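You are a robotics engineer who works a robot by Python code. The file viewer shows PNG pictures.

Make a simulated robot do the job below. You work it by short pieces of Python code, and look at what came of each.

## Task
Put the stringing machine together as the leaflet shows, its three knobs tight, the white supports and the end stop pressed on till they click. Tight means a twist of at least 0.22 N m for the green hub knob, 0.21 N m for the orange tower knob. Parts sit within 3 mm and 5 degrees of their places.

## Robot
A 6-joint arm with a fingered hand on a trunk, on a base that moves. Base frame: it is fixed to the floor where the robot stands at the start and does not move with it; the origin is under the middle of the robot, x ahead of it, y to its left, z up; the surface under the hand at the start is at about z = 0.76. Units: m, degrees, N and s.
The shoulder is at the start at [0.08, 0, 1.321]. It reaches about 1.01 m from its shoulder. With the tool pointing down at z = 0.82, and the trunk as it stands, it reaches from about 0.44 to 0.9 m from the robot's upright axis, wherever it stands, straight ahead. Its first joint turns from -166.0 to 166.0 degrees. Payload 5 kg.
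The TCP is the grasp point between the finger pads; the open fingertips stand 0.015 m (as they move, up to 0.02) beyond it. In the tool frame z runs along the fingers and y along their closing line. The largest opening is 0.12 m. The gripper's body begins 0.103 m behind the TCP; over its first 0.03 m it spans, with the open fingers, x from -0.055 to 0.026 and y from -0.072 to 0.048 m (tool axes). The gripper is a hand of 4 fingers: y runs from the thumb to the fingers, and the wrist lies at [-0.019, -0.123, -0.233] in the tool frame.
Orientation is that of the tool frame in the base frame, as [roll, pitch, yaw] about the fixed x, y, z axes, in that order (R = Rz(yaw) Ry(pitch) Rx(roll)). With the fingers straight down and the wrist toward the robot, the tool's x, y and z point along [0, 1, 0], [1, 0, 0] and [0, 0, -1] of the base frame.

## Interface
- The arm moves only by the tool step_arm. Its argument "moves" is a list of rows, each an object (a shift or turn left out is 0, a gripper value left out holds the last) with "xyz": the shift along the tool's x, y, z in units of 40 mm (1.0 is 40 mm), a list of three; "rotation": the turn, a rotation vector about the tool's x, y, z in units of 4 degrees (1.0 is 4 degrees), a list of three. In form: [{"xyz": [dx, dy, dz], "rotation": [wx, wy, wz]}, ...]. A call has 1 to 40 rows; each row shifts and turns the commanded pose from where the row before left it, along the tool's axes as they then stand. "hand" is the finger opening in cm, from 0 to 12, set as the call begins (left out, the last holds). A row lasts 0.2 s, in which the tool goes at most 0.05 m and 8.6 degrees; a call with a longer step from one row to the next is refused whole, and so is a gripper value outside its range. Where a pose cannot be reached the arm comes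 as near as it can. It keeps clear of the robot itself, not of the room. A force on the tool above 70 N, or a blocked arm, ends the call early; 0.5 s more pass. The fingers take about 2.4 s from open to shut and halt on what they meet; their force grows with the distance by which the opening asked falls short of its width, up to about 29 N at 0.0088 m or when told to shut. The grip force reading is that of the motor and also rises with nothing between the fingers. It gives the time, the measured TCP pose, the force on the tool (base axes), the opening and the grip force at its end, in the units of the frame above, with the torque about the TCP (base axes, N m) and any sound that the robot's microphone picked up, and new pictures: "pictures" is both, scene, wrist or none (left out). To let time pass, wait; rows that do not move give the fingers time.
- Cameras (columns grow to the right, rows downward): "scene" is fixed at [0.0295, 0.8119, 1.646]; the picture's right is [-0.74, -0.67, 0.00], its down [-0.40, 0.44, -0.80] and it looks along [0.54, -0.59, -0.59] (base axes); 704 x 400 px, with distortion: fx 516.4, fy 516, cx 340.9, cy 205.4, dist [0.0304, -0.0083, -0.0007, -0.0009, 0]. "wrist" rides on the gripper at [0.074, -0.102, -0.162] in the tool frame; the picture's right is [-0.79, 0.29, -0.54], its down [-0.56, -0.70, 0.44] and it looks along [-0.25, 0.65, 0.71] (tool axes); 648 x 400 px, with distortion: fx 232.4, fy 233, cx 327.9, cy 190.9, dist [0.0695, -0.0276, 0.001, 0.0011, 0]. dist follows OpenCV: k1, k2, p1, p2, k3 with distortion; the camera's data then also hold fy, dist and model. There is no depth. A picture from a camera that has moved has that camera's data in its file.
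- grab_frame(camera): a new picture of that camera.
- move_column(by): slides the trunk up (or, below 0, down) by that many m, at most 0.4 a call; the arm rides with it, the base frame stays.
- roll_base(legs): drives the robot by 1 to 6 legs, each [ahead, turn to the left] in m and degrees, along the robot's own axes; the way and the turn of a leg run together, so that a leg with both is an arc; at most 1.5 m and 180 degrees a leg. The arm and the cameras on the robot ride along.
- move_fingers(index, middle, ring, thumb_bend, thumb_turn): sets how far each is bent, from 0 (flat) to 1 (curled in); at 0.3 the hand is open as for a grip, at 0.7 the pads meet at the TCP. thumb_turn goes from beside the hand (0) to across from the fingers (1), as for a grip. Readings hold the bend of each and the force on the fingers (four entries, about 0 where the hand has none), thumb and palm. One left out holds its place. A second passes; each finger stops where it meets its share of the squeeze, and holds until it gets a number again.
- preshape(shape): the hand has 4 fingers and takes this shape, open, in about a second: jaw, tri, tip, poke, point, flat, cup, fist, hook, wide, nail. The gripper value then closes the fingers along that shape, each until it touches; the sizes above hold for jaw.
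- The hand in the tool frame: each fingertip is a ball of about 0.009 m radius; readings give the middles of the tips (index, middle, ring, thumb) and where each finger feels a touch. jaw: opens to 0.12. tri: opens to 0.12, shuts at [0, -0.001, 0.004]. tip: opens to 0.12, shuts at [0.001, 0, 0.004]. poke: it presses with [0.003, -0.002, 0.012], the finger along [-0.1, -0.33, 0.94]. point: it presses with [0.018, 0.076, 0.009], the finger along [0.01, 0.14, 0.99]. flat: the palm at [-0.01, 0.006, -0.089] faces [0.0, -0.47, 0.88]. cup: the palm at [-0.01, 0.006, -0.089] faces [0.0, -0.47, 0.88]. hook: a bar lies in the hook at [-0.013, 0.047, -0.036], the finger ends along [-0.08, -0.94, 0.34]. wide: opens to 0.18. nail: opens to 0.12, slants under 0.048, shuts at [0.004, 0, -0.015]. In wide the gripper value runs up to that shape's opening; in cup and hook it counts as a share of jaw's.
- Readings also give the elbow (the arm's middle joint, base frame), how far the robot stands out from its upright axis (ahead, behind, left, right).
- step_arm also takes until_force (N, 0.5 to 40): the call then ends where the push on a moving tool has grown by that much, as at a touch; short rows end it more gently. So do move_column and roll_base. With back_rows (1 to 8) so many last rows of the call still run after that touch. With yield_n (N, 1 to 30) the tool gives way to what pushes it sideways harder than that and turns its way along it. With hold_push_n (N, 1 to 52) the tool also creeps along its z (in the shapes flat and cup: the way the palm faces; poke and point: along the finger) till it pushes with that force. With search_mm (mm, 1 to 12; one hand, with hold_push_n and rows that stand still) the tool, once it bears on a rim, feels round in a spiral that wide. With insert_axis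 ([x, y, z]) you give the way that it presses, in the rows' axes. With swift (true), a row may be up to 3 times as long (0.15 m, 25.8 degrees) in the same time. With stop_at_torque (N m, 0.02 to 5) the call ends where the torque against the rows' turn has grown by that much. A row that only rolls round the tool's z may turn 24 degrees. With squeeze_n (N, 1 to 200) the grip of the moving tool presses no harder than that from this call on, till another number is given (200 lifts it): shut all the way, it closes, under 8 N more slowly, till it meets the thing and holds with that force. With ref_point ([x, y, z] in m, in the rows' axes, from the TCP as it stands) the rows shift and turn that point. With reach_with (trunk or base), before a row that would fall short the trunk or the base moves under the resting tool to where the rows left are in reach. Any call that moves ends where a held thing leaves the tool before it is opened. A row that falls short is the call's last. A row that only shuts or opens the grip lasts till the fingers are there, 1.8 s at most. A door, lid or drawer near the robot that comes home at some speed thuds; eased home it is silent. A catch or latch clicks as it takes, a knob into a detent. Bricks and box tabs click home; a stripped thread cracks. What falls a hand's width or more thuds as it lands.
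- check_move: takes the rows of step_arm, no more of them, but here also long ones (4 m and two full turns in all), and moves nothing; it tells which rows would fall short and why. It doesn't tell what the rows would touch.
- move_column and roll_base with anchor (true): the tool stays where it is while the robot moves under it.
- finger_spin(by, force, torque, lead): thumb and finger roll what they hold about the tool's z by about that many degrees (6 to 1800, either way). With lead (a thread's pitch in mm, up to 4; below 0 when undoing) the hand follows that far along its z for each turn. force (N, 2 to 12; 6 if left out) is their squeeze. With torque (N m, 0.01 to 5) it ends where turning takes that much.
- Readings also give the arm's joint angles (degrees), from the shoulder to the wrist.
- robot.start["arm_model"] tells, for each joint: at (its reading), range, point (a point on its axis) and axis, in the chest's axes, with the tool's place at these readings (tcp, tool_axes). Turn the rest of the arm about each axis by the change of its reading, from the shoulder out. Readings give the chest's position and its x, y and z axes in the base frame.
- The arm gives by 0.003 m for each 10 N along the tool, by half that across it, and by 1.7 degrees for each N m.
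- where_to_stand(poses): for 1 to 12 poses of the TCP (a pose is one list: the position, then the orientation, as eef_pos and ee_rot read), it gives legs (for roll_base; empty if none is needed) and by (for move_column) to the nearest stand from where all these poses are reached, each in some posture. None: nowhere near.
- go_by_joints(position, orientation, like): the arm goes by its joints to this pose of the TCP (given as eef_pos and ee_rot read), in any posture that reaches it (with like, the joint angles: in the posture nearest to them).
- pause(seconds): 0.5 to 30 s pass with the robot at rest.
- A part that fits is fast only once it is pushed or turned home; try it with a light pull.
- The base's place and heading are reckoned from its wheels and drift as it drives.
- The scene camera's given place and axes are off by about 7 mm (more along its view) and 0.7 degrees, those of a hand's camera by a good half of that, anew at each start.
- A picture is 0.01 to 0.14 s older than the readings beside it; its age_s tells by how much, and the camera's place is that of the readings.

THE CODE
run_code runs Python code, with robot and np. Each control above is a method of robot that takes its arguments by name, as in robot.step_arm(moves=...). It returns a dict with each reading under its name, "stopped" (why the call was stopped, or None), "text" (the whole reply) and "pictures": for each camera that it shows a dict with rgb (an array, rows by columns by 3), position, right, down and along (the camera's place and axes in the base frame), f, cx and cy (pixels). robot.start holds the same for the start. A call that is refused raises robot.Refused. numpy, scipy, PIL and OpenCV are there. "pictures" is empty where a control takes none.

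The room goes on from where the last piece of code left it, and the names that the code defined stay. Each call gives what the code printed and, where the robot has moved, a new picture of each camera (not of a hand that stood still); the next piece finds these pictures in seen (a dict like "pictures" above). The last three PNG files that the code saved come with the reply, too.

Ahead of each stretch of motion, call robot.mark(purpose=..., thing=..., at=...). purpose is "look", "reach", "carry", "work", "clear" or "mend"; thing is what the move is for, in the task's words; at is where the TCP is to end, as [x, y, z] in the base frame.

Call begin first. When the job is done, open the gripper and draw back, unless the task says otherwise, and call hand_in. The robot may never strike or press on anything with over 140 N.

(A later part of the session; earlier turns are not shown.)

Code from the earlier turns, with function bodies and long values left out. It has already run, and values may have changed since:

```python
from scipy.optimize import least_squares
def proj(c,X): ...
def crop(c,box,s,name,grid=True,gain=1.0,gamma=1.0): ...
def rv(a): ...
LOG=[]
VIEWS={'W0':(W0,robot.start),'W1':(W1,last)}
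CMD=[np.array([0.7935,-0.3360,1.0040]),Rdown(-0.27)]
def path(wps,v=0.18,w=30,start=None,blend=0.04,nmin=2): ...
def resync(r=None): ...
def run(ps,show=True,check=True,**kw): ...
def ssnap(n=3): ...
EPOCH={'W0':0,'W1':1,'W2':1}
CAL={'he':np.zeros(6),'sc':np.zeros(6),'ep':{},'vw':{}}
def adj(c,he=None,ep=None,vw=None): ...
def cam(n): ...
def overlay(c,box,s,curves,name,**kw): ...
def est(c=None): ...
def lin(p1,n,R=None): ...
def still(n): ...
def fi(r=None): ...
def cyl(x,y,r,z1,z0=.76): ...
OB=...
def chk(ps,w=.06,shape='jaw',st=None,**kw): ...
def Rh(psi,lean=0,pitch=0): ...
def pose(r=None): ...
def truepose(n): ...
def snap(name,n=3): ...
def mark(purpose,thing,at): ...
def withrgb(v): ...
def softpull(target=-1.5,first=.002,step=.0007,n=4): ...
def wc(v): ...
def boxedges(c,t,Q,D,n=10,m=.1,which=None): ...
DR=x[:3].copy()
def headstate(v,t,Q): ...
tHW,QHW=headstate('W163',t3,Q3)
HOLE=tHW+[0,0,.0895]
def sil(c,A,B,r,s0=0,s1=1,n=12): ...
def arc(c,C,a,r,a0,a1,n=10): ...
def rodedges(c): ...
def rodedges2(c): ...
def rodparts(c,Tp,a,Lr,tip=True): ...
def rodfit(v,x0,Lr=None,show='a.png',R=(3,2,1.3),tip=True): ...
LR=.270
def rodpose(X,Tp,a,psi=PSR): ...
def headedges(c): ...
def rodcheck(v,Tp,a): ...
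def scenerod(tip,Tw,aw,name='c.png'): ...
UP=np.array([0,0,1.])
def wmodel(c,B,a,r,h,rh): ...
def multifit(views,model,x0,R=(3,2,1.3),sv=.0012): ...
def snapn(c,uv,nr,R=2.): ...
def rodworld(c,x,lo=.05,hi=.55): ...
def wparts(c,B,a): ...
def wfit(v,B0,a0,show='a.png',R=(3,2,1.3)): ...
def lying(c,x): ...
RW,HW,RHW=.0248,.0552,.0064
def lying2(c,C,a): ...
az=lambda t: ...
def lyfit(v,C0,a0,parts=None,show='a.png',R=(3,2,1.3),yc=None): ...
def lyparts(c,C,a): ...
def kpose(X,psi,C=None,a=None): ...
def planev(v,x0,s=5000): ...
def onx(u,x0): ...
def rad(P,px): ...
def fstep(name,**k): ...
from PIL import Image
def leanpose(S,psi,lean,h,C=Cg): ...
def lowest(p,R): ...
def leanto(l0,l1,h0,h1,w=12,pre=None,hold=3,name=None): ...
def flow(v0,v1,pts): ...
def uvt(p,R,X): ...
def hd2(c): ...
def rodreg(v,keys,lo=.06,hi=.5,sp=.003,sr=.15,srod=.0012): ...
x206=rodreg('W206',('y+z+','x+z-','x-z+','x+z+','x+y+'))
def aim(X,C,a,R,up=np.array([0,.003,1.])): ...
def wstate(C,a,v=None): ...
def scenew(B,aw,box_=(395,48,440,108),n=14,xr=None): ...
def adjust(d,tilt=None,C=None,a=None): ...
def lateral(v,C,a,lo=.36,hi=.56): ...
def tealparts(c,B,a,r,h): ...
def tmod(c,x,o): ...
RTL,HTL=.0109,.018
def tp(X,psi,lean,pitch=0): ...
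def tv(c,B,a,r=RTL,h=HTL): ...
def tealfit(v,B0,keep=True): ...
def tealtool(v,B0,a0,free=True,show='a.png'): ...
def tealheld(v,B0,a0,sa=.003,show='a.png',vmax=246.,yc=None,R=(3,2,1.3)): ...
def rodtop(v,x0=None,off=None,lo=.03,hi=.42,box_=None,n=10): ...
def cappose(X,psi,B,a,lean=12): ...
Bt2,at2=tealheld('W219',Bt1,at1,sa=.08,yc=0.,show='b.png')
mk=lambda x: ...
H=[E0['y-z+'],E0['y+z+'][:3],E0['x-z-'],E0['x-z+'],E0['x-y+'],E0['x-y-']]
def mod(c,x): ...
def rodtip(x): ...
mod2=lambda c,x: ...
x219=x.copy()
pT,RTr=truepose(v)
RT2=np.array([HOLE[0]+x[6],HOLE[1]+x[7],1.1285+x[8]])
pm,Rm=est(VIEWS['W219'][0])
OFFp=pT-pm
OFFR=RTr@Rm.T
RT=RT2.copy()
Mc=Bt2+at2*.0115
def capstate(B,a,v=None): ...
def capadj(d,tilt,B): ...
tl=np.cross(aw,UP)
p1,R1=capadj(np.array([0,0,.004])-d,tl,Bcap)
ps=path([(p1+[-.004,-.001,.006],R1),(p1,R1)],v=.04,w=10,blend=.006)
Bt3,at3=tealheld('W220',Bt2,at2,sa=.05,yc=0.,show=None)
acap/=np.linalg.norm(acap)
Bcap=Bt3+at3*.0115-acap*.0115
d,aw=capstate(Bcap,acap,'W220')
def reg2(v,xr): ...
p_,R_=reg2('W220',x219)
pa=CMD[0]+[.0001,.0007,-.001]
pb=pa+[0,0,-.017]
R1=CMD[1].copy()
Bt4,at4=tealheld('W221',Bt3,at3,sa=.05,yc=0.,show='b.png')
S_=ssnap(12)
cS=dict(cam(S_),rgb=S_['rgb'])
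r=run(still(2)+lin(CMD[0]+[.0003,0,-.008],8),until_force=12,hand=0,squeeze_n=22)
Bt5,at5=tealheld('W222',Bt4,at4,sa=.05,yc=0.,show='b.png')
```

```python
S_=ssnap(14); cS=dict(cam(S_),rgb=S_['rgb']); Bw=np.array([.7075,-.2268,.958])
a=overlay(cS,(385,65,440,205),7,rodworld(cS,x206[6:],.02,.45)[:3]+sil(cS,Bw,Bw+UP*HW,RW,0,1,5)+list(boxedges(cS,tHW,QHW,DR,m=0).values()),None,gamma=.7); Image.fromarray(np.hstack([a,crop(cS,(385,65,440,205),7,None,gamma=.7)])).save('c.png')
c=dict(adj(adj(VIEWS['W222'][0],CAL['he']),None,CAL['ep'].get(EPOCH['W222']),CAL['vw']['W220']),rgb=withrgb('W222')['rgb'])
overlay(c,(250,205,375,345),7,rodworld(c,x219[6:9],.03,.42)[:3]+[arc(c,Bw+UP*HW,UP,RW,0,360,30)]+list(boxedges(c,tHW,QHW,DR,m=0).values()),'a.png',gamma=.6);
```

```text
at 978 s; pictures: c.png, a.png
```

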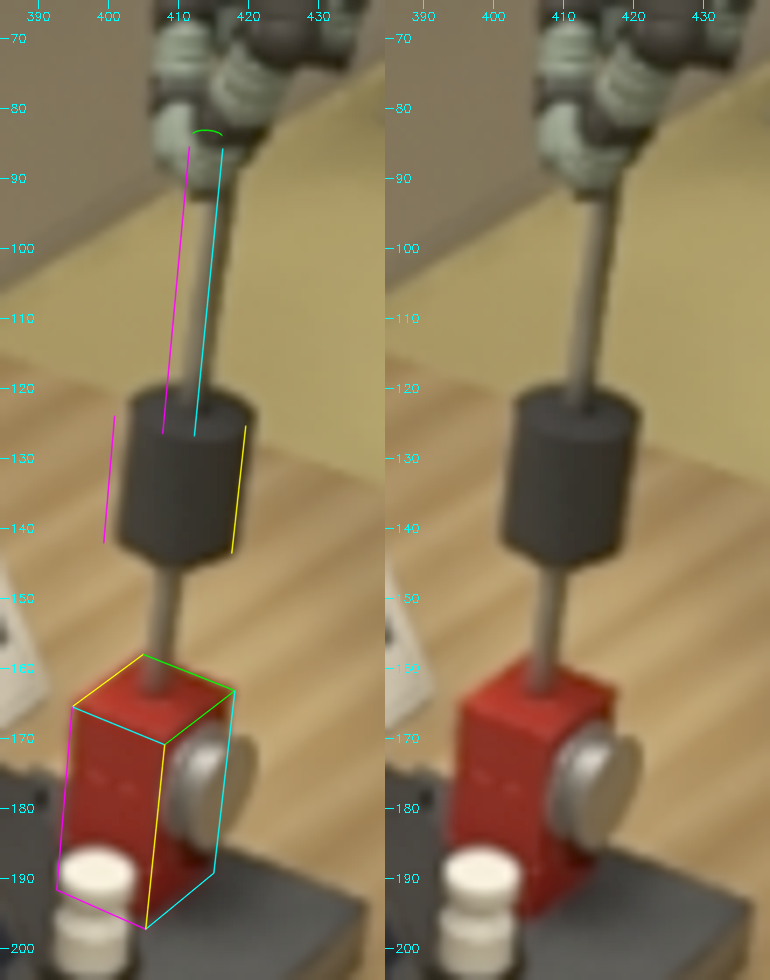

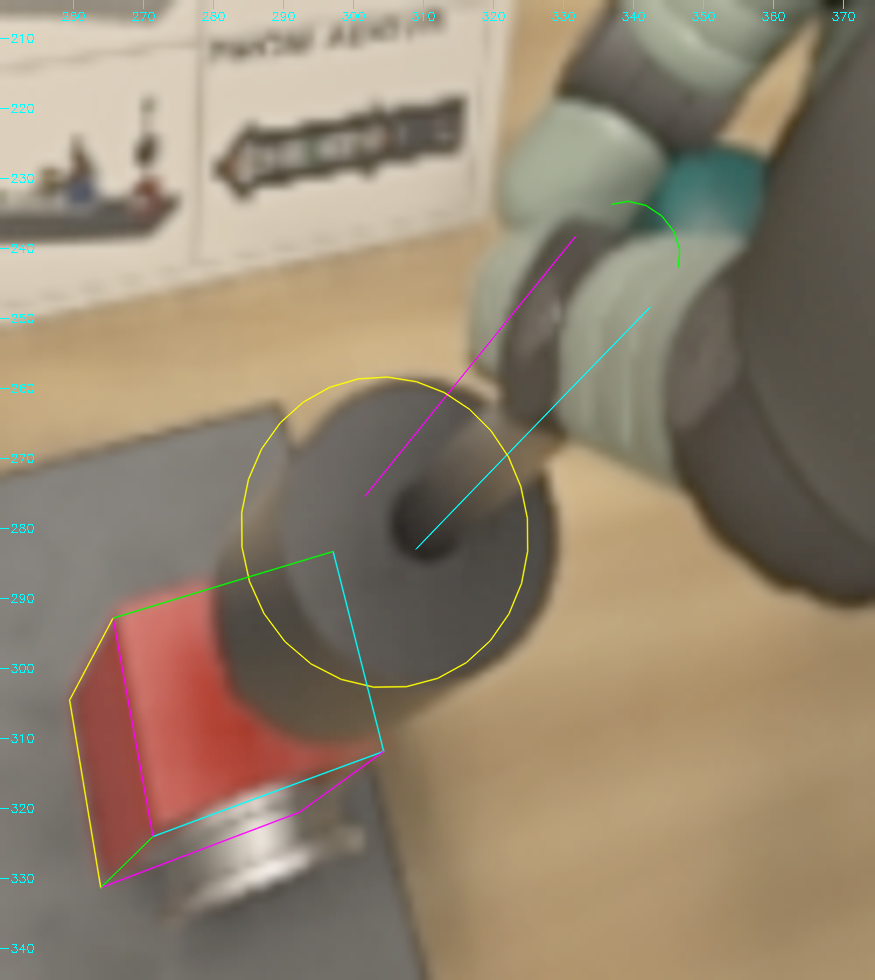

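```python
print([(i,r['t'],r['heard'],r.get('mean force',r['wrist_force'])) for i,r in enumerate(LOG) if r.get('heard')][-14:])
PIV=HOLE-[0,0,.028]
def leanmodel(c,x,top=.3,lo=.2):
    Tp=RT+[x[0],x[1],0]; a=Tp-PIV; a/=np.linalg.norm(a); Wt=Tp-a*(RT[2]-1.013)
    return Tp,a,Wt
def leanfit(v,off,x0,lo=.27,hi=.38):
    base=adj(VIEWS[v][0],CAL['he']); e_=CAL['ep'].get(EPOCH[v]); rgb=withrgb(v)['rgb']; mk=lambda x:dict(adj(base,None,e_,x[:6]),rgb=rgb)
    def md(c,x):
        Tp,a,Wt=leanmodel(c,x[6:]); return sil(c,Tp,Tp-a*LR,.006,lo,hi,6)+[arc(c,Wt,a,RW,110,165,8),arc(c,Wt,a,RW,200,250,8),arc(c,Wt,a,RW,-80,80,14)]+H
    x=np.r_[off,x0]; xp=x.copy()
    for R_ in (3,2,1.3):
        c=mk(x); U=[proj(c,k) for k in md(c,x)]; N=[]
        for u_ in U: tg=np.gradient(u_,axis=0); n_=np.c_[tg[:,1],-tg[:,0]]; N.append(n_/np.linalg.norm(n_,axis=1)[:,None])
        U,N=np.vstack(U),np.vstack(N); d,gg=snapn(c,U,N,R_); E=U+d[:,None]*N; w=(gg>5)*1.
        f=lambda x:np.r_[w*((proj(mk(x),np.vstack(md(mk(x),x)))-E)*N).sum(1)/.4,(x-xp)/np.r_[.0012,.0012,.001,[np.radians(.08)]*3,.01,.01]]
        s=least_squares(f,x,loss='soft_l1',x_scale=.001); x=s.x
    CAL['vw'][v]=x[:6]; overlay(mk(x),(250,205,375,345),7,md(mk(x),x),'a.png',gamma=.6); print(v,((x-xp)[:3]*1e3).round(1),'top offset mm',(x[6:]*1e3).round(1),'med %.2f'%(np.median(abs(s.fun[:-8][w>0]))*.4)); return x
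x222=leanfit('W222',CAL['vw']['W220'],np.array([-.007,-.008]))
p_,R_=truepose('W222'); Tp,a_,Wt=leanmodel(None,x222[6:]); print('cap mid in tool',R_.T@(Tp-a_*.004-p_),'lean deg',np.degrees(np.arccos(a_[2])),p_,CMD[0])
```

```text
[(200, 683.7, 'snap', [-0.29, 0.08, 5.21]), (213, 713.5, 'snap', [1.1, 0.1, 3.2]), (223, 734.5, 'snap', [-1.0, -0.3, 3.5]), (224, 736.0, 'pop', [-1.4, -0.7, 1.8]), (226, 740.1, 'snap', [-0.6, -1.1, 4.4]), (239, 768.3, 'snap', [0.1, -0.1, -0.8]), (327, 978.3, 'snap', [0.1, 1.4, -0.7])]
W222 [-0.6  1.3 -1.6] top offset mm [-3.  -8.6] med 0.22
cap mid in tool [-0.0111  0.0015 -0.0098] lean deg 1.8194863172884839 [ 0.7105 -0.2232  1.118 ] [ 0.7089 -0.2256  1.1203]
at 978 s; pictures: a.png
```

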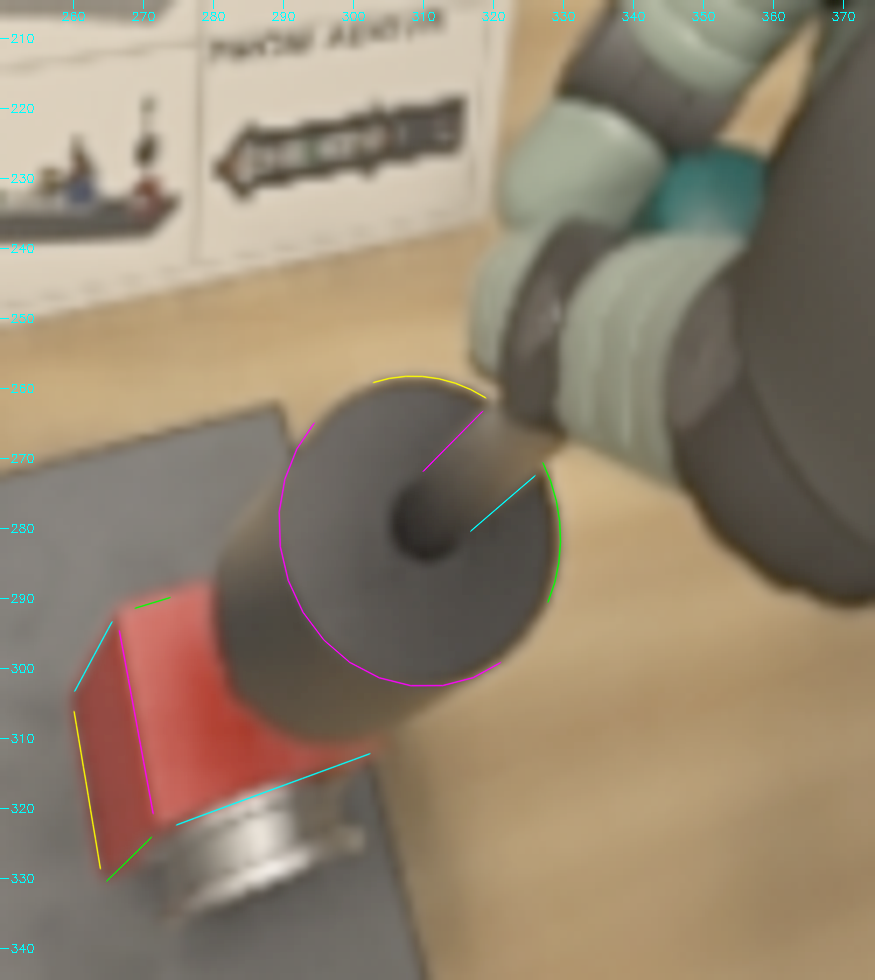

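```python
resync(); p1=CMD[0]+CMD[1]@np.array([-.0125,.001,-.0125]); R1=CMD[1].copy()
mark('mend','teal end stop',p1)
r=run(still(4)+path([(p1,R1)],v=.03,nmin=3),hand=4.0,squeeze_n=8); fi(); print(r.get('heard'))
snap('W223',8)
pm,Rm=est(VIEWS['W223'][0]); p_,R_=pm+OFFp,OFFR@Rm
Bg=R_.T@(Tp-a_*.0155-p_); print(Bg)
Bt6,at6=tealtool('W223',Bg,R_.T@a_,free=False)
S_=ssnap(12); cS=dict(cam(S_),rgb=S_['rgb']); overlay(cS,(385,65,440,205),7,rodworld(cS,x206[6:],.02,.45)[:3]+sil(cS,Bw,Bw+UP*HW,RW,0,1,5),'c.png',gamma=.7);
```

```text
t 981.6 pos [0.6987, -0.2471, 1.1306] rot [179.8, -14.4, 54.6] F [0.6, 0.9, 0.0] T [0.0, 0.0, 0.0] w 0.0385 ff 0.0 q [-9.5, 11.8, 0.0, 119.6, 7.3, -92.4, 14.4] stop None
{"joints allow a turn about the tool's z of": [50.0, -100.0]}
   meas-cmd mm [-1.3 -2.2  1.3] deg [-0.03  0.14 -0.18]
   tips [-0.0005, 0.0294, 0.0047] [-0.0109, -0.0037, -0.0559] [0.0002, -0.0303, 0.004] forces [0.0, 0.1, 0.0, 0.0, 0.0, 0.0] bend [0.56, 0.93, 0.95, 0.57, 1.0]
None
[0.0007 0.002  0.0161]
W223 bottom [-0.0002  0.0066  0.0209] axis [ 0.214  0.012 -0.977] mid [0.0022 0.0067 0.0096] sd [0.7 1.  1.5] [0.2 0.2] med 0.56
at 982 s; pictures: scene, wrist, a.png, c.png
```

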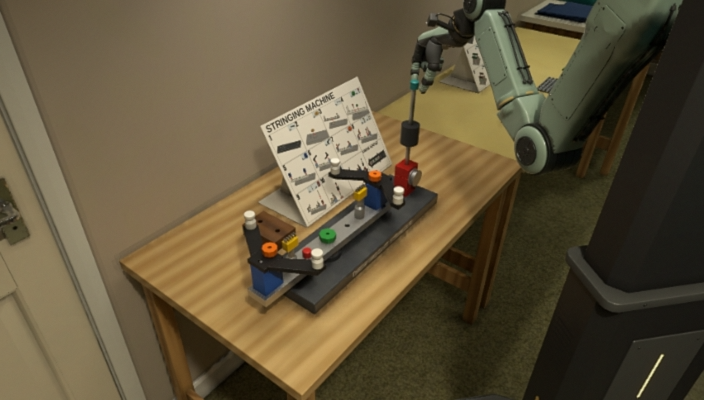

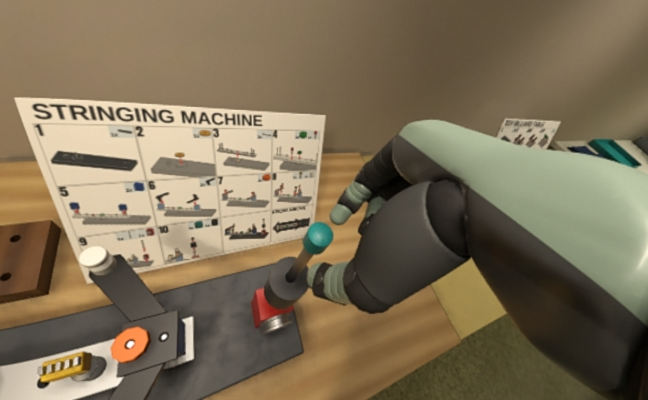

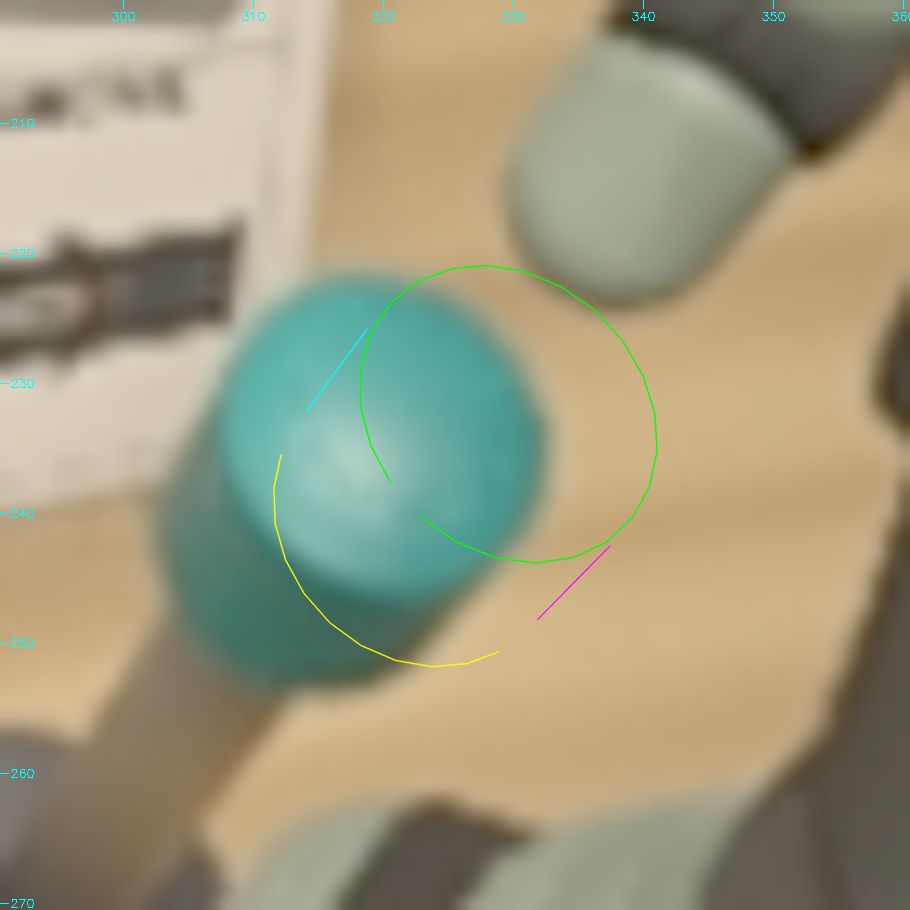

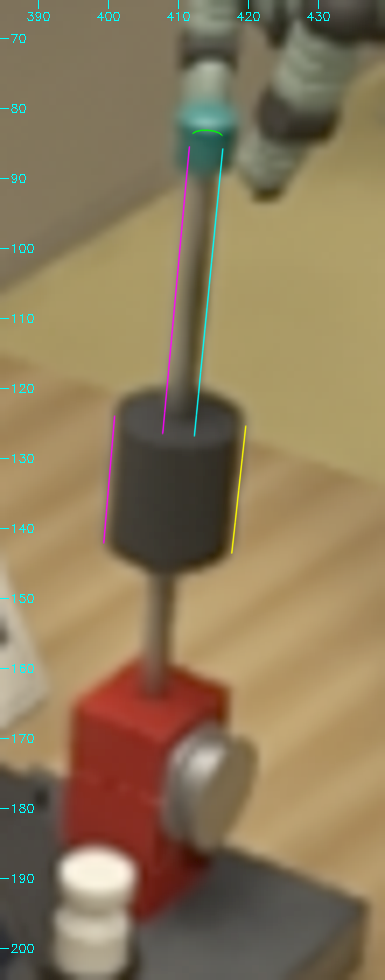

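```python
Bg=R_.T@(RT-[0,0,.0145]-p_); print(Bg)
Bt6,at6=tealtool('W223',Bg,R_.T@UP,free=False)
Bt6,at6=tealtool('W223',Bt6,at6,free=True)
print('cap mouth - old rod top',((p_+R_@Bt6-RT)*1e3).round(1),R_@at6)
```

```text
[ 0.009  -0.0003  0.0171]
W223 bottom [ 0.0087 -0.0021  0.0163] axis [ 0.246  0.004 -0.969] mid [ 0.0116 -0.0021  0.0052] sd [0.3 0.4 0.8] [0.2 0.2] med 0.14
W223 bottom [ 0.0088 -0.002   0.0159] axis [ 0.252 -0.017 -0.968] mid [ 0.0117 -0.0022  0.0048] sd [0.3 0.4 0.8] [0.7 0.6] med 0.11
cap mouth - old rod top [ -1.6   0.6 -13.4] [-0.0152  0.0184  0.9997]
at 982 s; pictures: a.png
```

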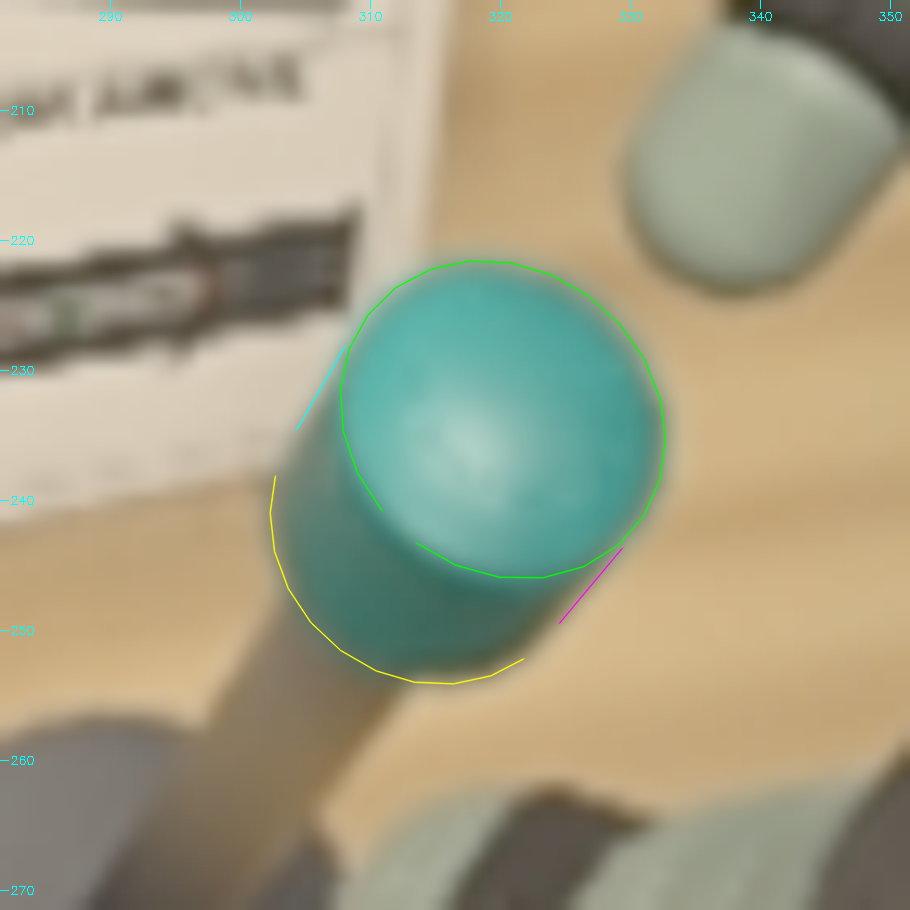

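```python
resync(); p1=CMD[0]+CMD[1]@np.array([.0095,-.0016,.0025]); R1=CMD[1].copy()
mark('work','teal end stop',p1)
r=run(path([(p1,R1)],v=.025,nmin=3),hand=3.2); fi()
snap('W224',6); pm2,Rm2=est(VIEWS['W224'][0]); Bg=Rm2.T@(pm+Rm@Bt6-pm2); print(Bg)
Bt7,at7=tealheld('W224',Bg,Rm2.T@UP,vmax=252.)
```

```text
t 982.6 pos [0.7031, -0.2368, 1.1301] rot [179.9, -14.4, 54.7] F [-0.1, 0.3, -0.4] T [-0.03, 0.05, 0.0] w 0.0322 ff 0.0 q [-10.9, 11.7, 0.0, 119.7, 6.4, -92.3, 15.4] stop None
{"joints allow a turn about the tool's z of": [50.0, -100.0]}
   meas-cmd mm [-0.   1.4 -0.4] deg [0.06 0.08 0.12]
   tips [0.0017, 0.0243, 0.0054] [-0.0118, -0.0037, -0.0554] [0.0009, -0.0258, 0.0029] forces [0.1, 0.0, 0.0, 0.1, 0.0, 0.1] bend [0.59, 0.93, 0.95, 0.59, 1.0]
[-0.0014 -0.0009  0.0129]
W224 bottom [-0.0006 -0.0006  0.0132] axis [ 0.248  0.001 -0.969] mid [ 0.0022 -0.0006  0.0021] sd [0.3 0.4 0.6] [0.2 0.2] med 0.16
at 983 s; pictures: scene, wrist, a.png
```

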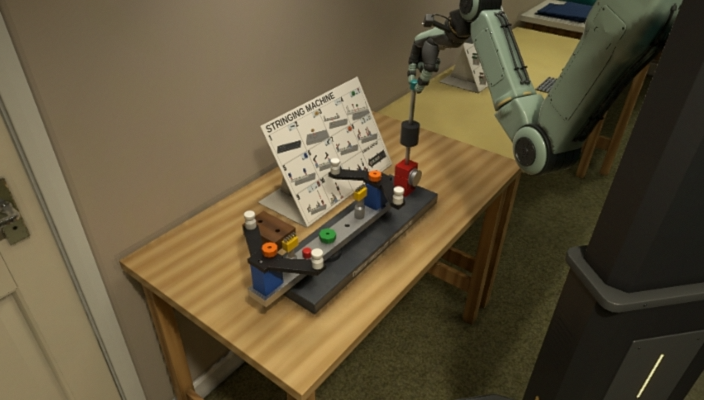

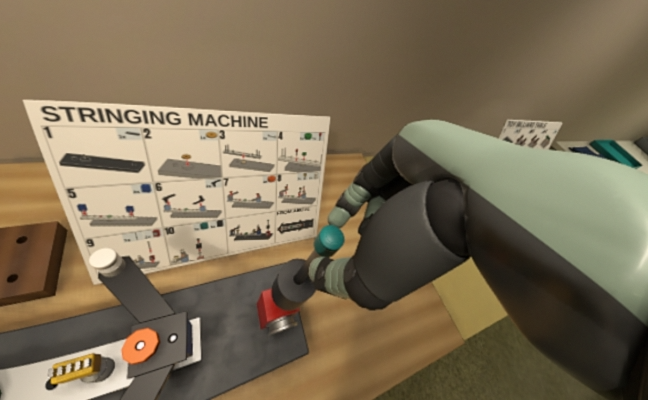

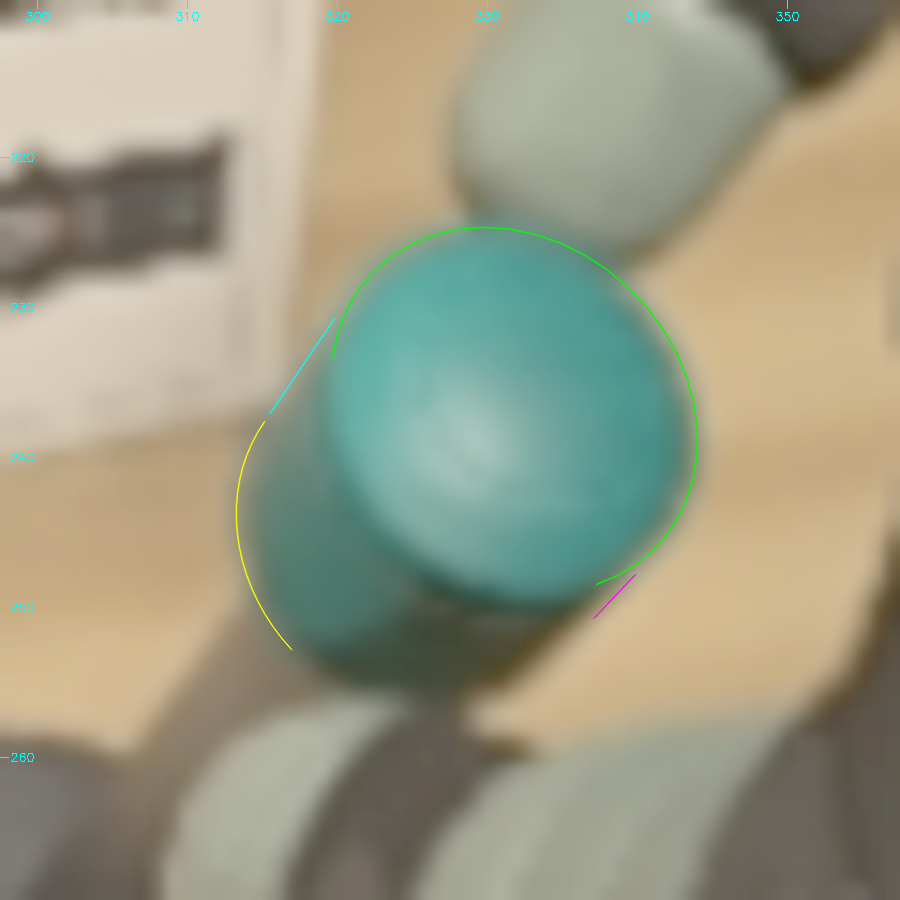

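```python
r=run(still(7),hand=0,squeeze_n=8); fi(); print(r.get('heard'))
snap('W225',6); Bt8,at8=tealheld('W225',Bt7,at7,yc=0.,show=None)
if min(r['finger forces'][0],r['finger forces'][4])>4 and not r['stopped']:
    r=softpull(target=-1.4,first=.0015,step=.0006,n=4); fi()
    snap('W226',6); Bt9,at9=tealheld('W226',Bt8,at8,yc=0.)
    for v in ('W224','W225','W226'):
        pm_,Rm_=est(VIEWS[v][0]); B_={'W224':Bt7,'W225':Bt8,'W226':Bt9}[v]; print(v,((pm_+OFFp+OFFR@Rm_@B_-RT)*1e3).round(1))
```

```text
t 985.0 pos [0.703, -0.2369, 1.1298] rot [179.8, -14.4, 54.6] F [0.0, 1.1, 0.0] T [0.01, -0.01, -0.02] w 0.0187 ff 7.9 q [-10.9, 11.7, 0.0, 119.7, 6.4, -92.3, 15.5] stop None
{'mean force': [-0.04, -0.16, 0.2], 'touch': [[0.0029, 0.0115, 0.005], None, None, [0.0003, -0.0107, 0.003]], "joints allow a turn about the tool's z of": [50.0, -100.0]}
   meas-cmd mm [-0.1  1.3 -0.7] deg [ 0. -0. -0.]
   tips [0.0022, 0.0177, 0.0049] [-0.0103, -0.0028, -0.0692] [0.0005, -0.0176, 0.0033] forces [7.1, 0.0, 0.0, 0.1, 7.1, 0.0] bend [0.64, 1.0, 1.0, 0.64, 1.0]
None
W225 bottom [-0.0001 -0.0001  0.0134] axis [ 0.249  0.001 -0.969] mid [ 0.0027 -0.0001  0.0023] sd [0.2 0.4 0.5] [0.2 0.2] med 0.11
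{'mean force': [0.26, -0.42, -2.89], 'touch': [[0.003, 0.0109, 0.0057], None, None, [0.0002, -0.0109, 0.0028]], "joints allow a turn about the tool's z of": [50.0, -100.0]}
0 [0.26, -0.42, -2.89] rose mm 0.7 None
   tips [0.0008, 0.0166, 0.0051] [-0.0103, -0.0028, -0.0692] [0.0005, -0.0176, 0.0033] forces [6.6, 0.0, 0.0, 0.0, 6.6, 0.0] bend [0.64, 1.0, 1.0, 0.64, 1.0]
W226 bottom [-0.0004 -0.0001  0.0139] axis [ 0.249  0.001 -0.969] mid [ 0.0025 -0.0001  0.0027] sd [0.2 0.4 0.5] [0.2 0.2] med 0.11
W224 [ -0.9   1.2 -13.3]
W225 [ -0.2   1.3 -13.5]
W226 [ -0.3   1.3 -13.7]
at 986 s; pictures: scene, wrist, a.png
```

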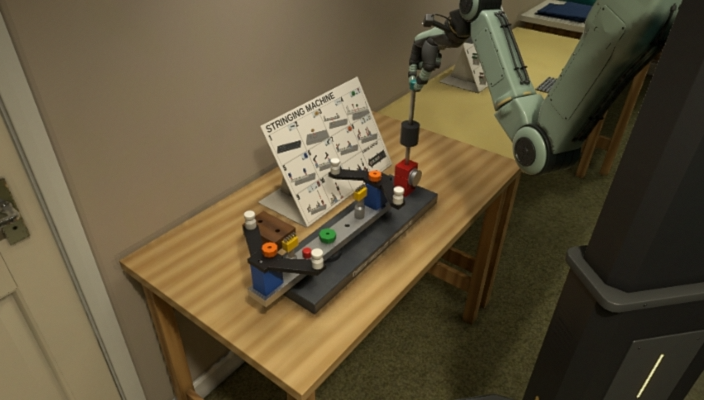

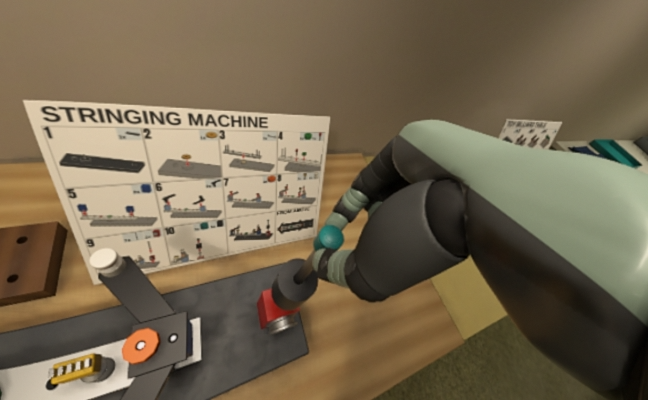

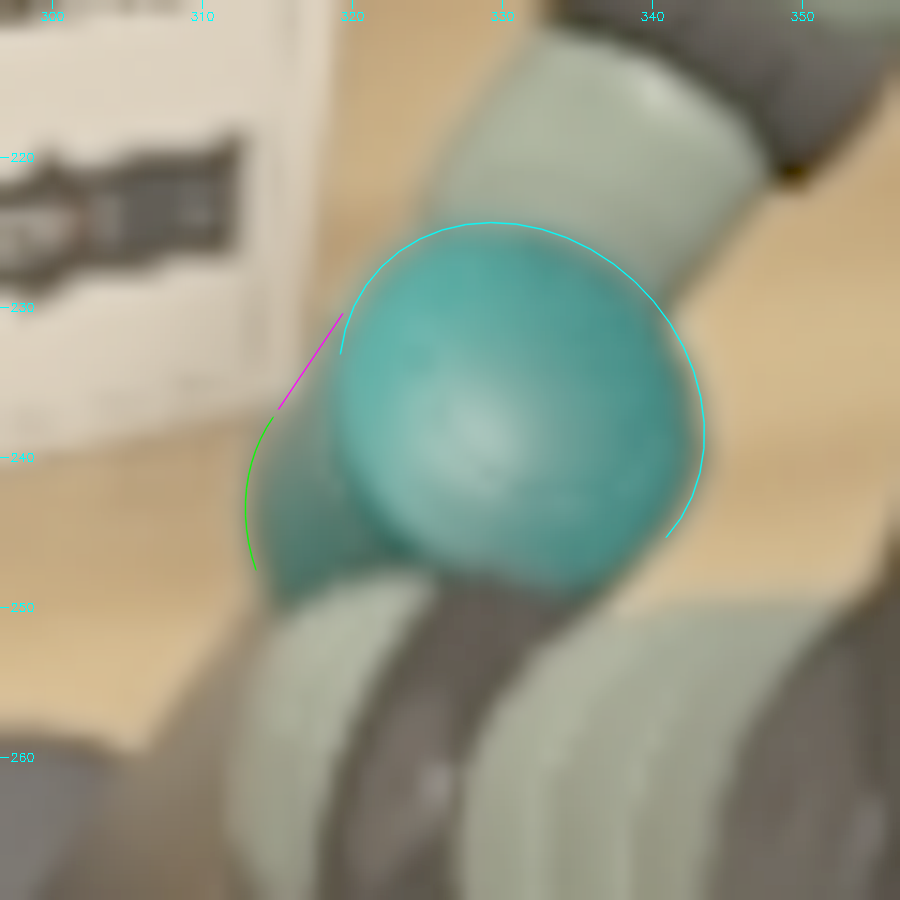

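```python
resync(); p0,R0=CMD[0].copy(),CMD[1].copy(); OB['teal']=cyl(RT[0],RT[1],.0115,1.135,1.114)
pe=np.array([.615,-.30,1.185]); Re=Rh(-35,38)
ps=still(4)+path([(p0+[0,0,.04],Rh(-35,18)),(pe,Re)],v=.12,w=25,blend=.015); chk(ps[4:],.07,'tip')
mark('clear','teal end stop',pe)
r=run(ps,hand=8.0,squeeze_n=200); fi(); print(r.get('heard'))
c=snap('W227',8); S_=ssnap(14); cS=dict(cam(S_),rgb=S_['rgb'])
crop(cS,(230,65,450,325),4,'c.png',gamma=.75)
Image.fromarray((255*(c['rgb']/255.)**.75).astype(np.uint8)).resize((1296,800),Image.LANCZOS).save('w.png')
```

```text
rows 9 min joint margin 17 at 8 [(0.022, 'teal', 'tip', 0), (0.024, 'rod', 'tip', 0), (0.107, 'weight', 'tip', 0)]
t 990.7 pos [0.6141, -0.3053, 1.1863] rot [180.0, -38.1, 54.5] F [0.2, 0.1, 0.0] T [0.02, 0.0, -0.01] w 0.0786 ff 0.1 q [17.4, 10.8, 0.0, 122.5, 42.4, -98.2, 13.2] stop None
{"joints allow a turn about the tool's z of": [40.0, -80.0]}
   meas-cmd mm [0.7 0.2 1.3] deg [ 0.08 -0.06 -0.  ]
   tips [-0.0001, 0.0487, 0.0055] [-0.0118, -0.0045, -0.0555] [-0.0001, -0.0504, 0.0028] forces [0.0, 0.0, 0.0, 0.1, 0.0, 0.0] bend [0.43, 0.93, 0.95, 0.44, 1.0]
None
at 991 s; pictures: scene, wrist, c.png, w.png
```

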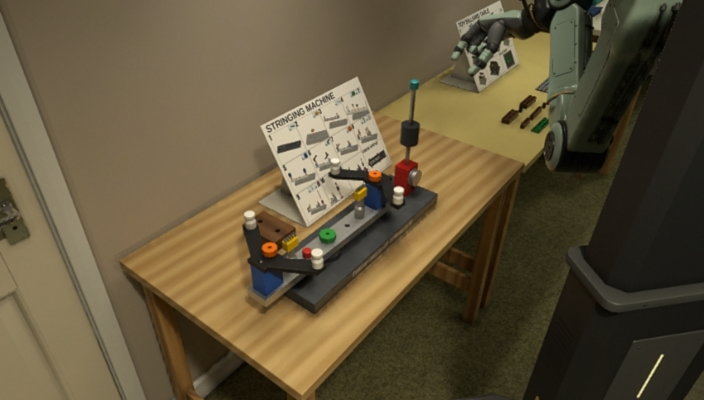

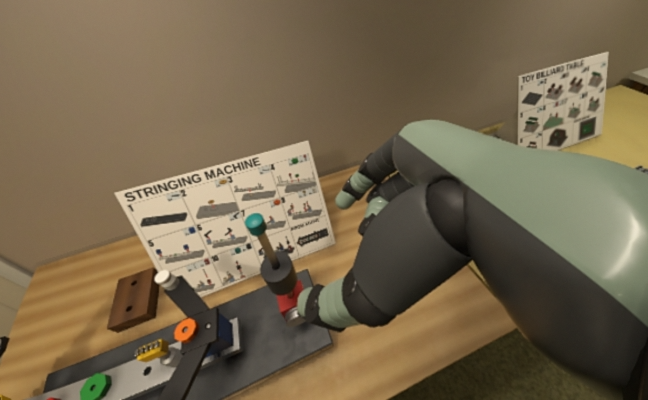

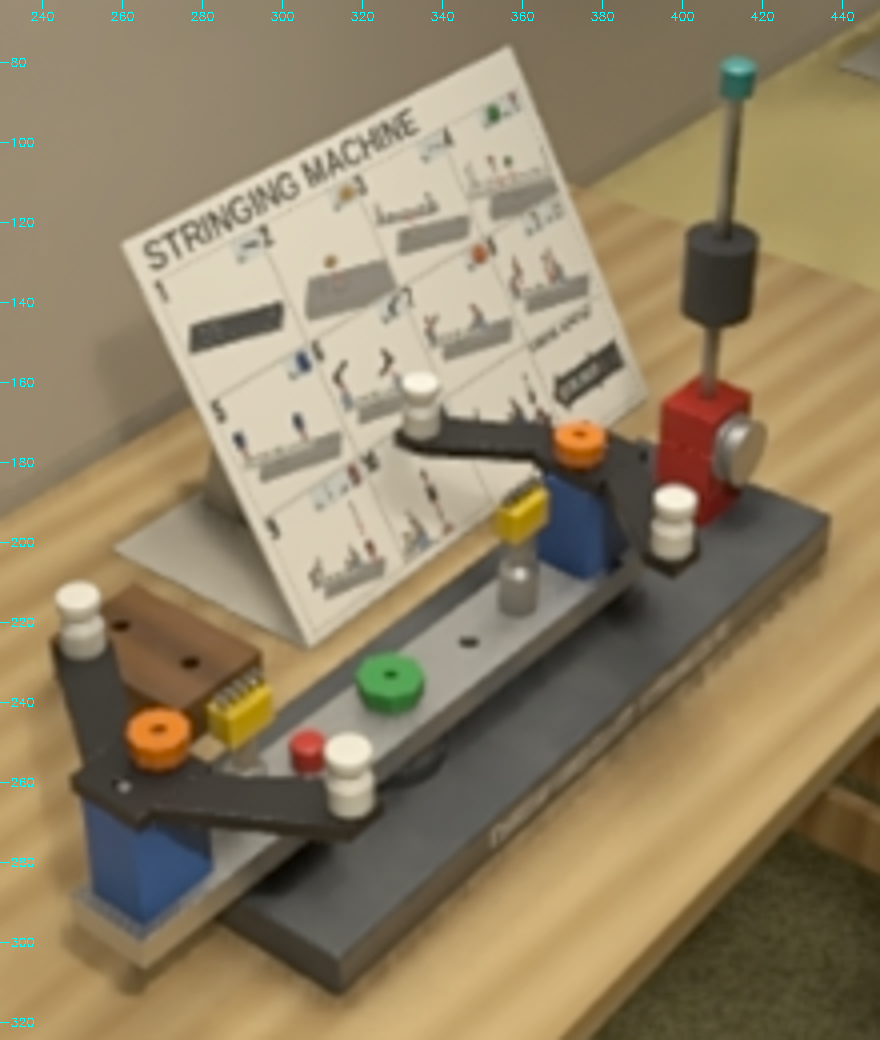

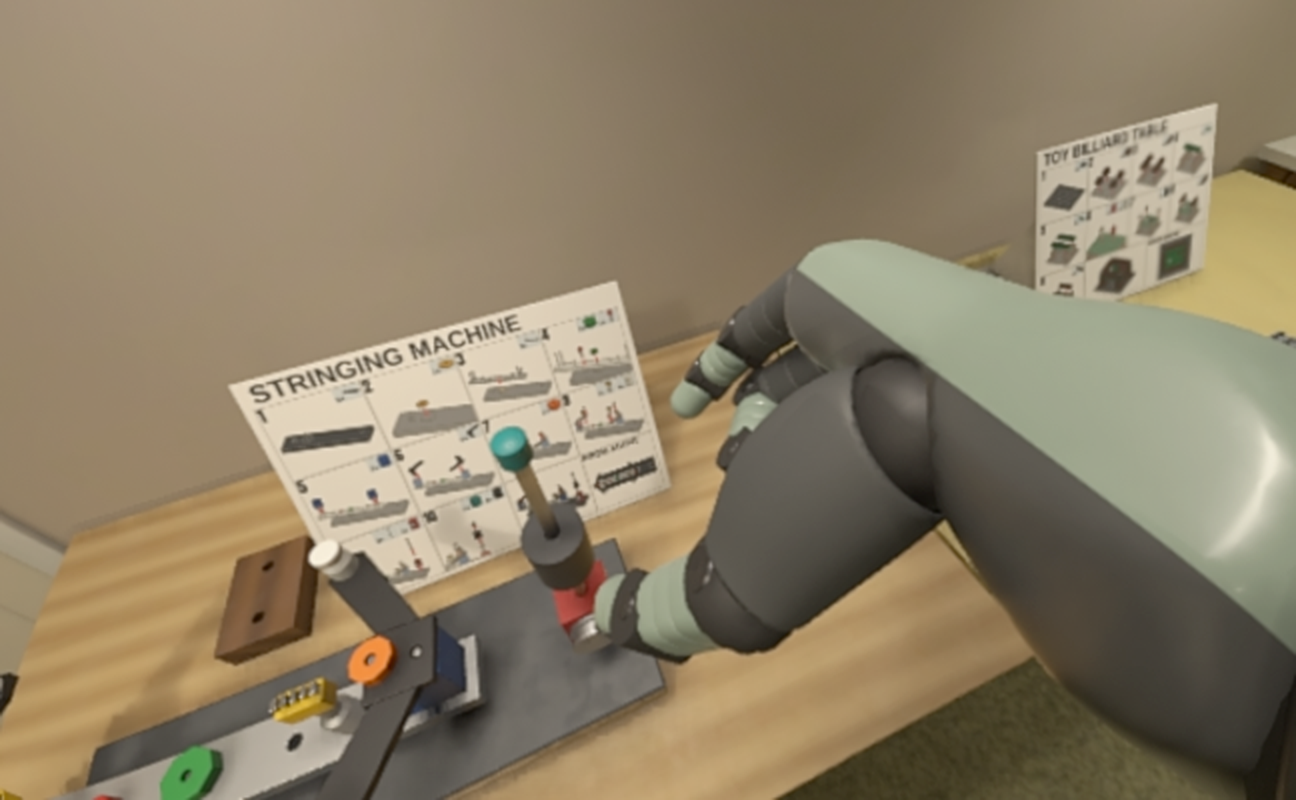

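```python
Bw=np.array([.7075,-.2268,.958]); Bc=RT-[0,0,.0135]
a=overlay(cS,(385,70,440,205),7,rodworld(cS,x206[6:],.08,.4)[:2]+sil(cS,Bw,Bw+UP*HW,RW,0,1,5)+sil(cS,Bc,Bc+UP*HTL,RTL,0,1,4)+list(boxedges(cS,tHW,QHW,DR,m=0).values()),None,gamma=.7)
c=dict(adj(adj(VIEWS['W227'][0],CAL['he']),None,CAL['ep'].get(EPOCH['W227']),x219[:6]*.8),rgb=withrgb('W227')['rgb'])
b=overlay(c,(230,200,320,335),7,rodworld(c,x206[6:],.08,.4)[:2]+[arc(c,Bw+UP*HW,UP,RW,0,360,30)]+tealparts(c,Bc,UP,RTL,HTL)+list(boxedges(c,tHW,QHW,DR,m=0).values()),None,gamma=.7)
Image.fromarray(np.hstack([a,b])).save('a.png')
s0_=robot.start['pictures']['scene']['rgb']
Image.fromarray(np.vstack([s0_,S_['rgb']])).resize((1056,1200),Image.LANCZOS).save('s.png')
crop(wc('W223'),(215,205,325,255),12,'b.png',gamma=1.);
```

```text
at 991 s; pictures: a.png, s.png, b.png
```

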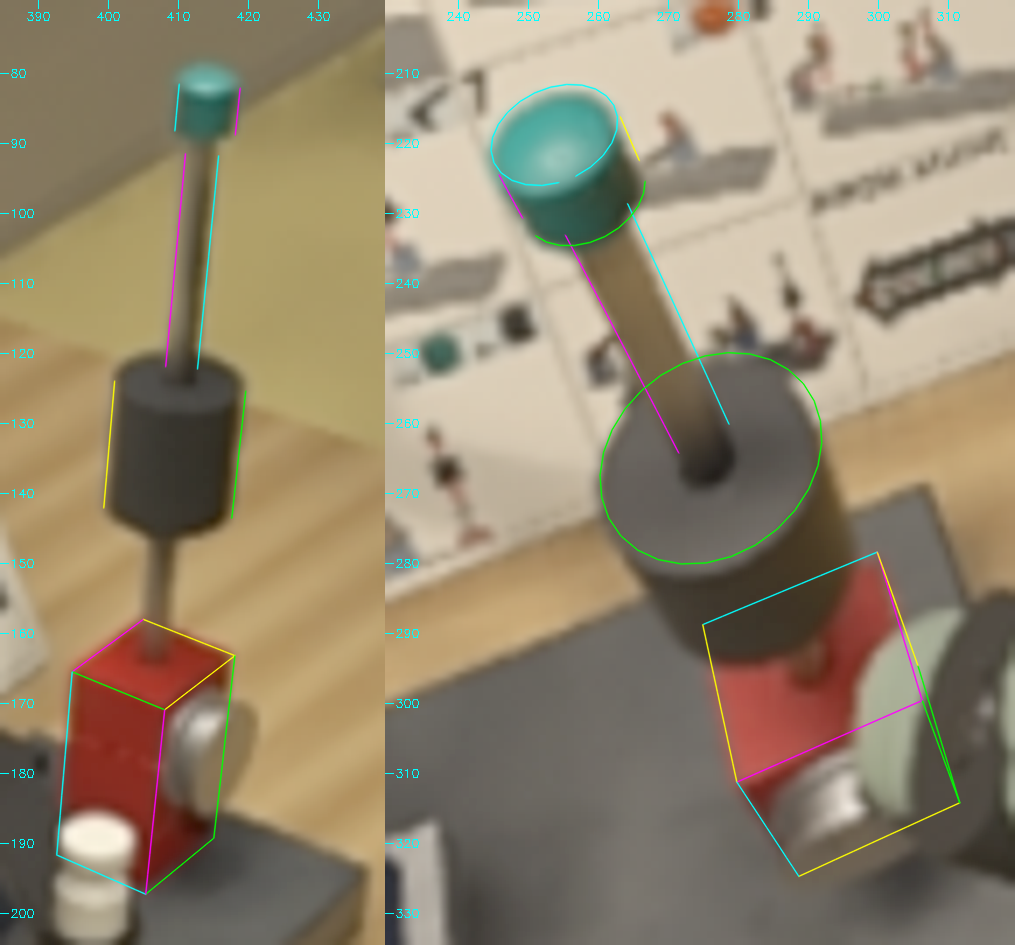

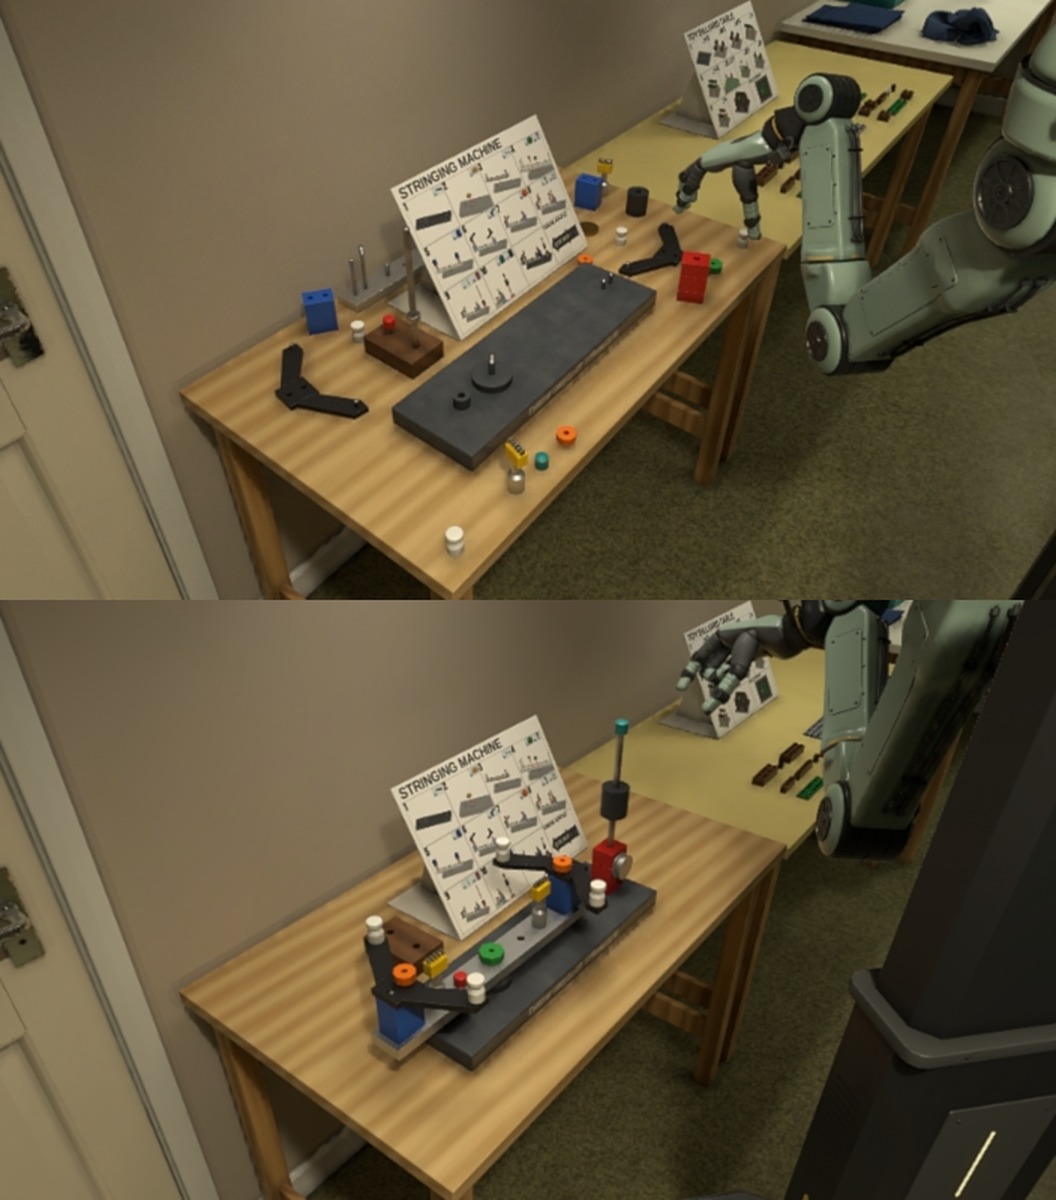

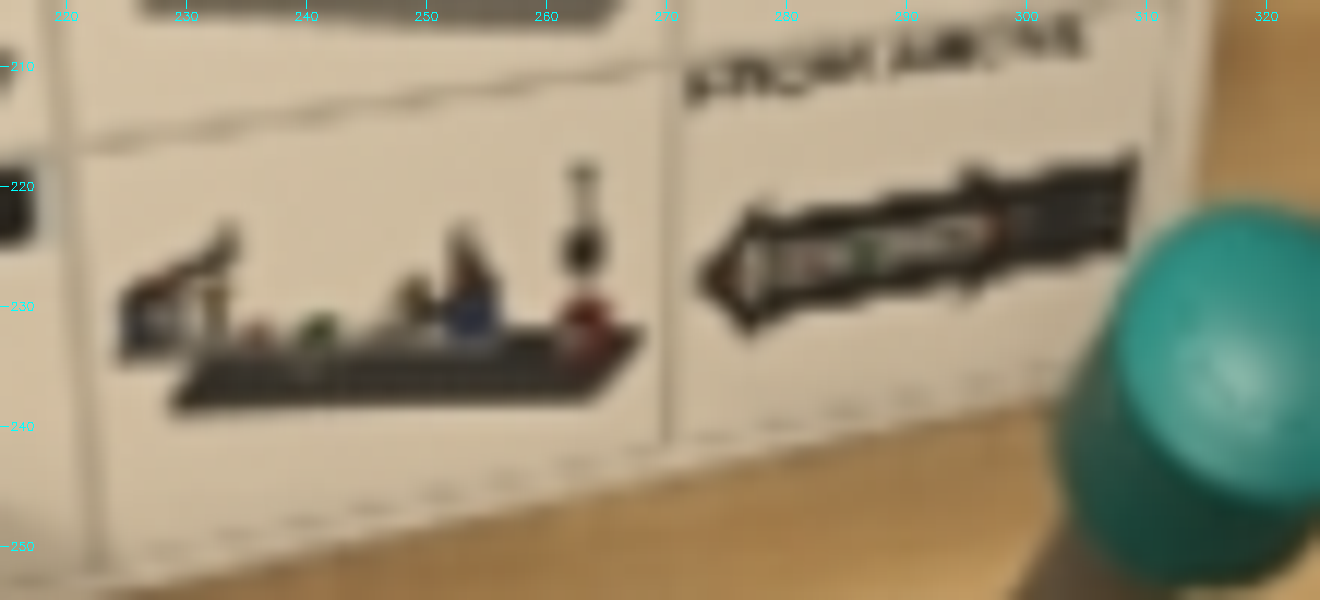

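Request:
hand_in()

```text
Handed in.
```

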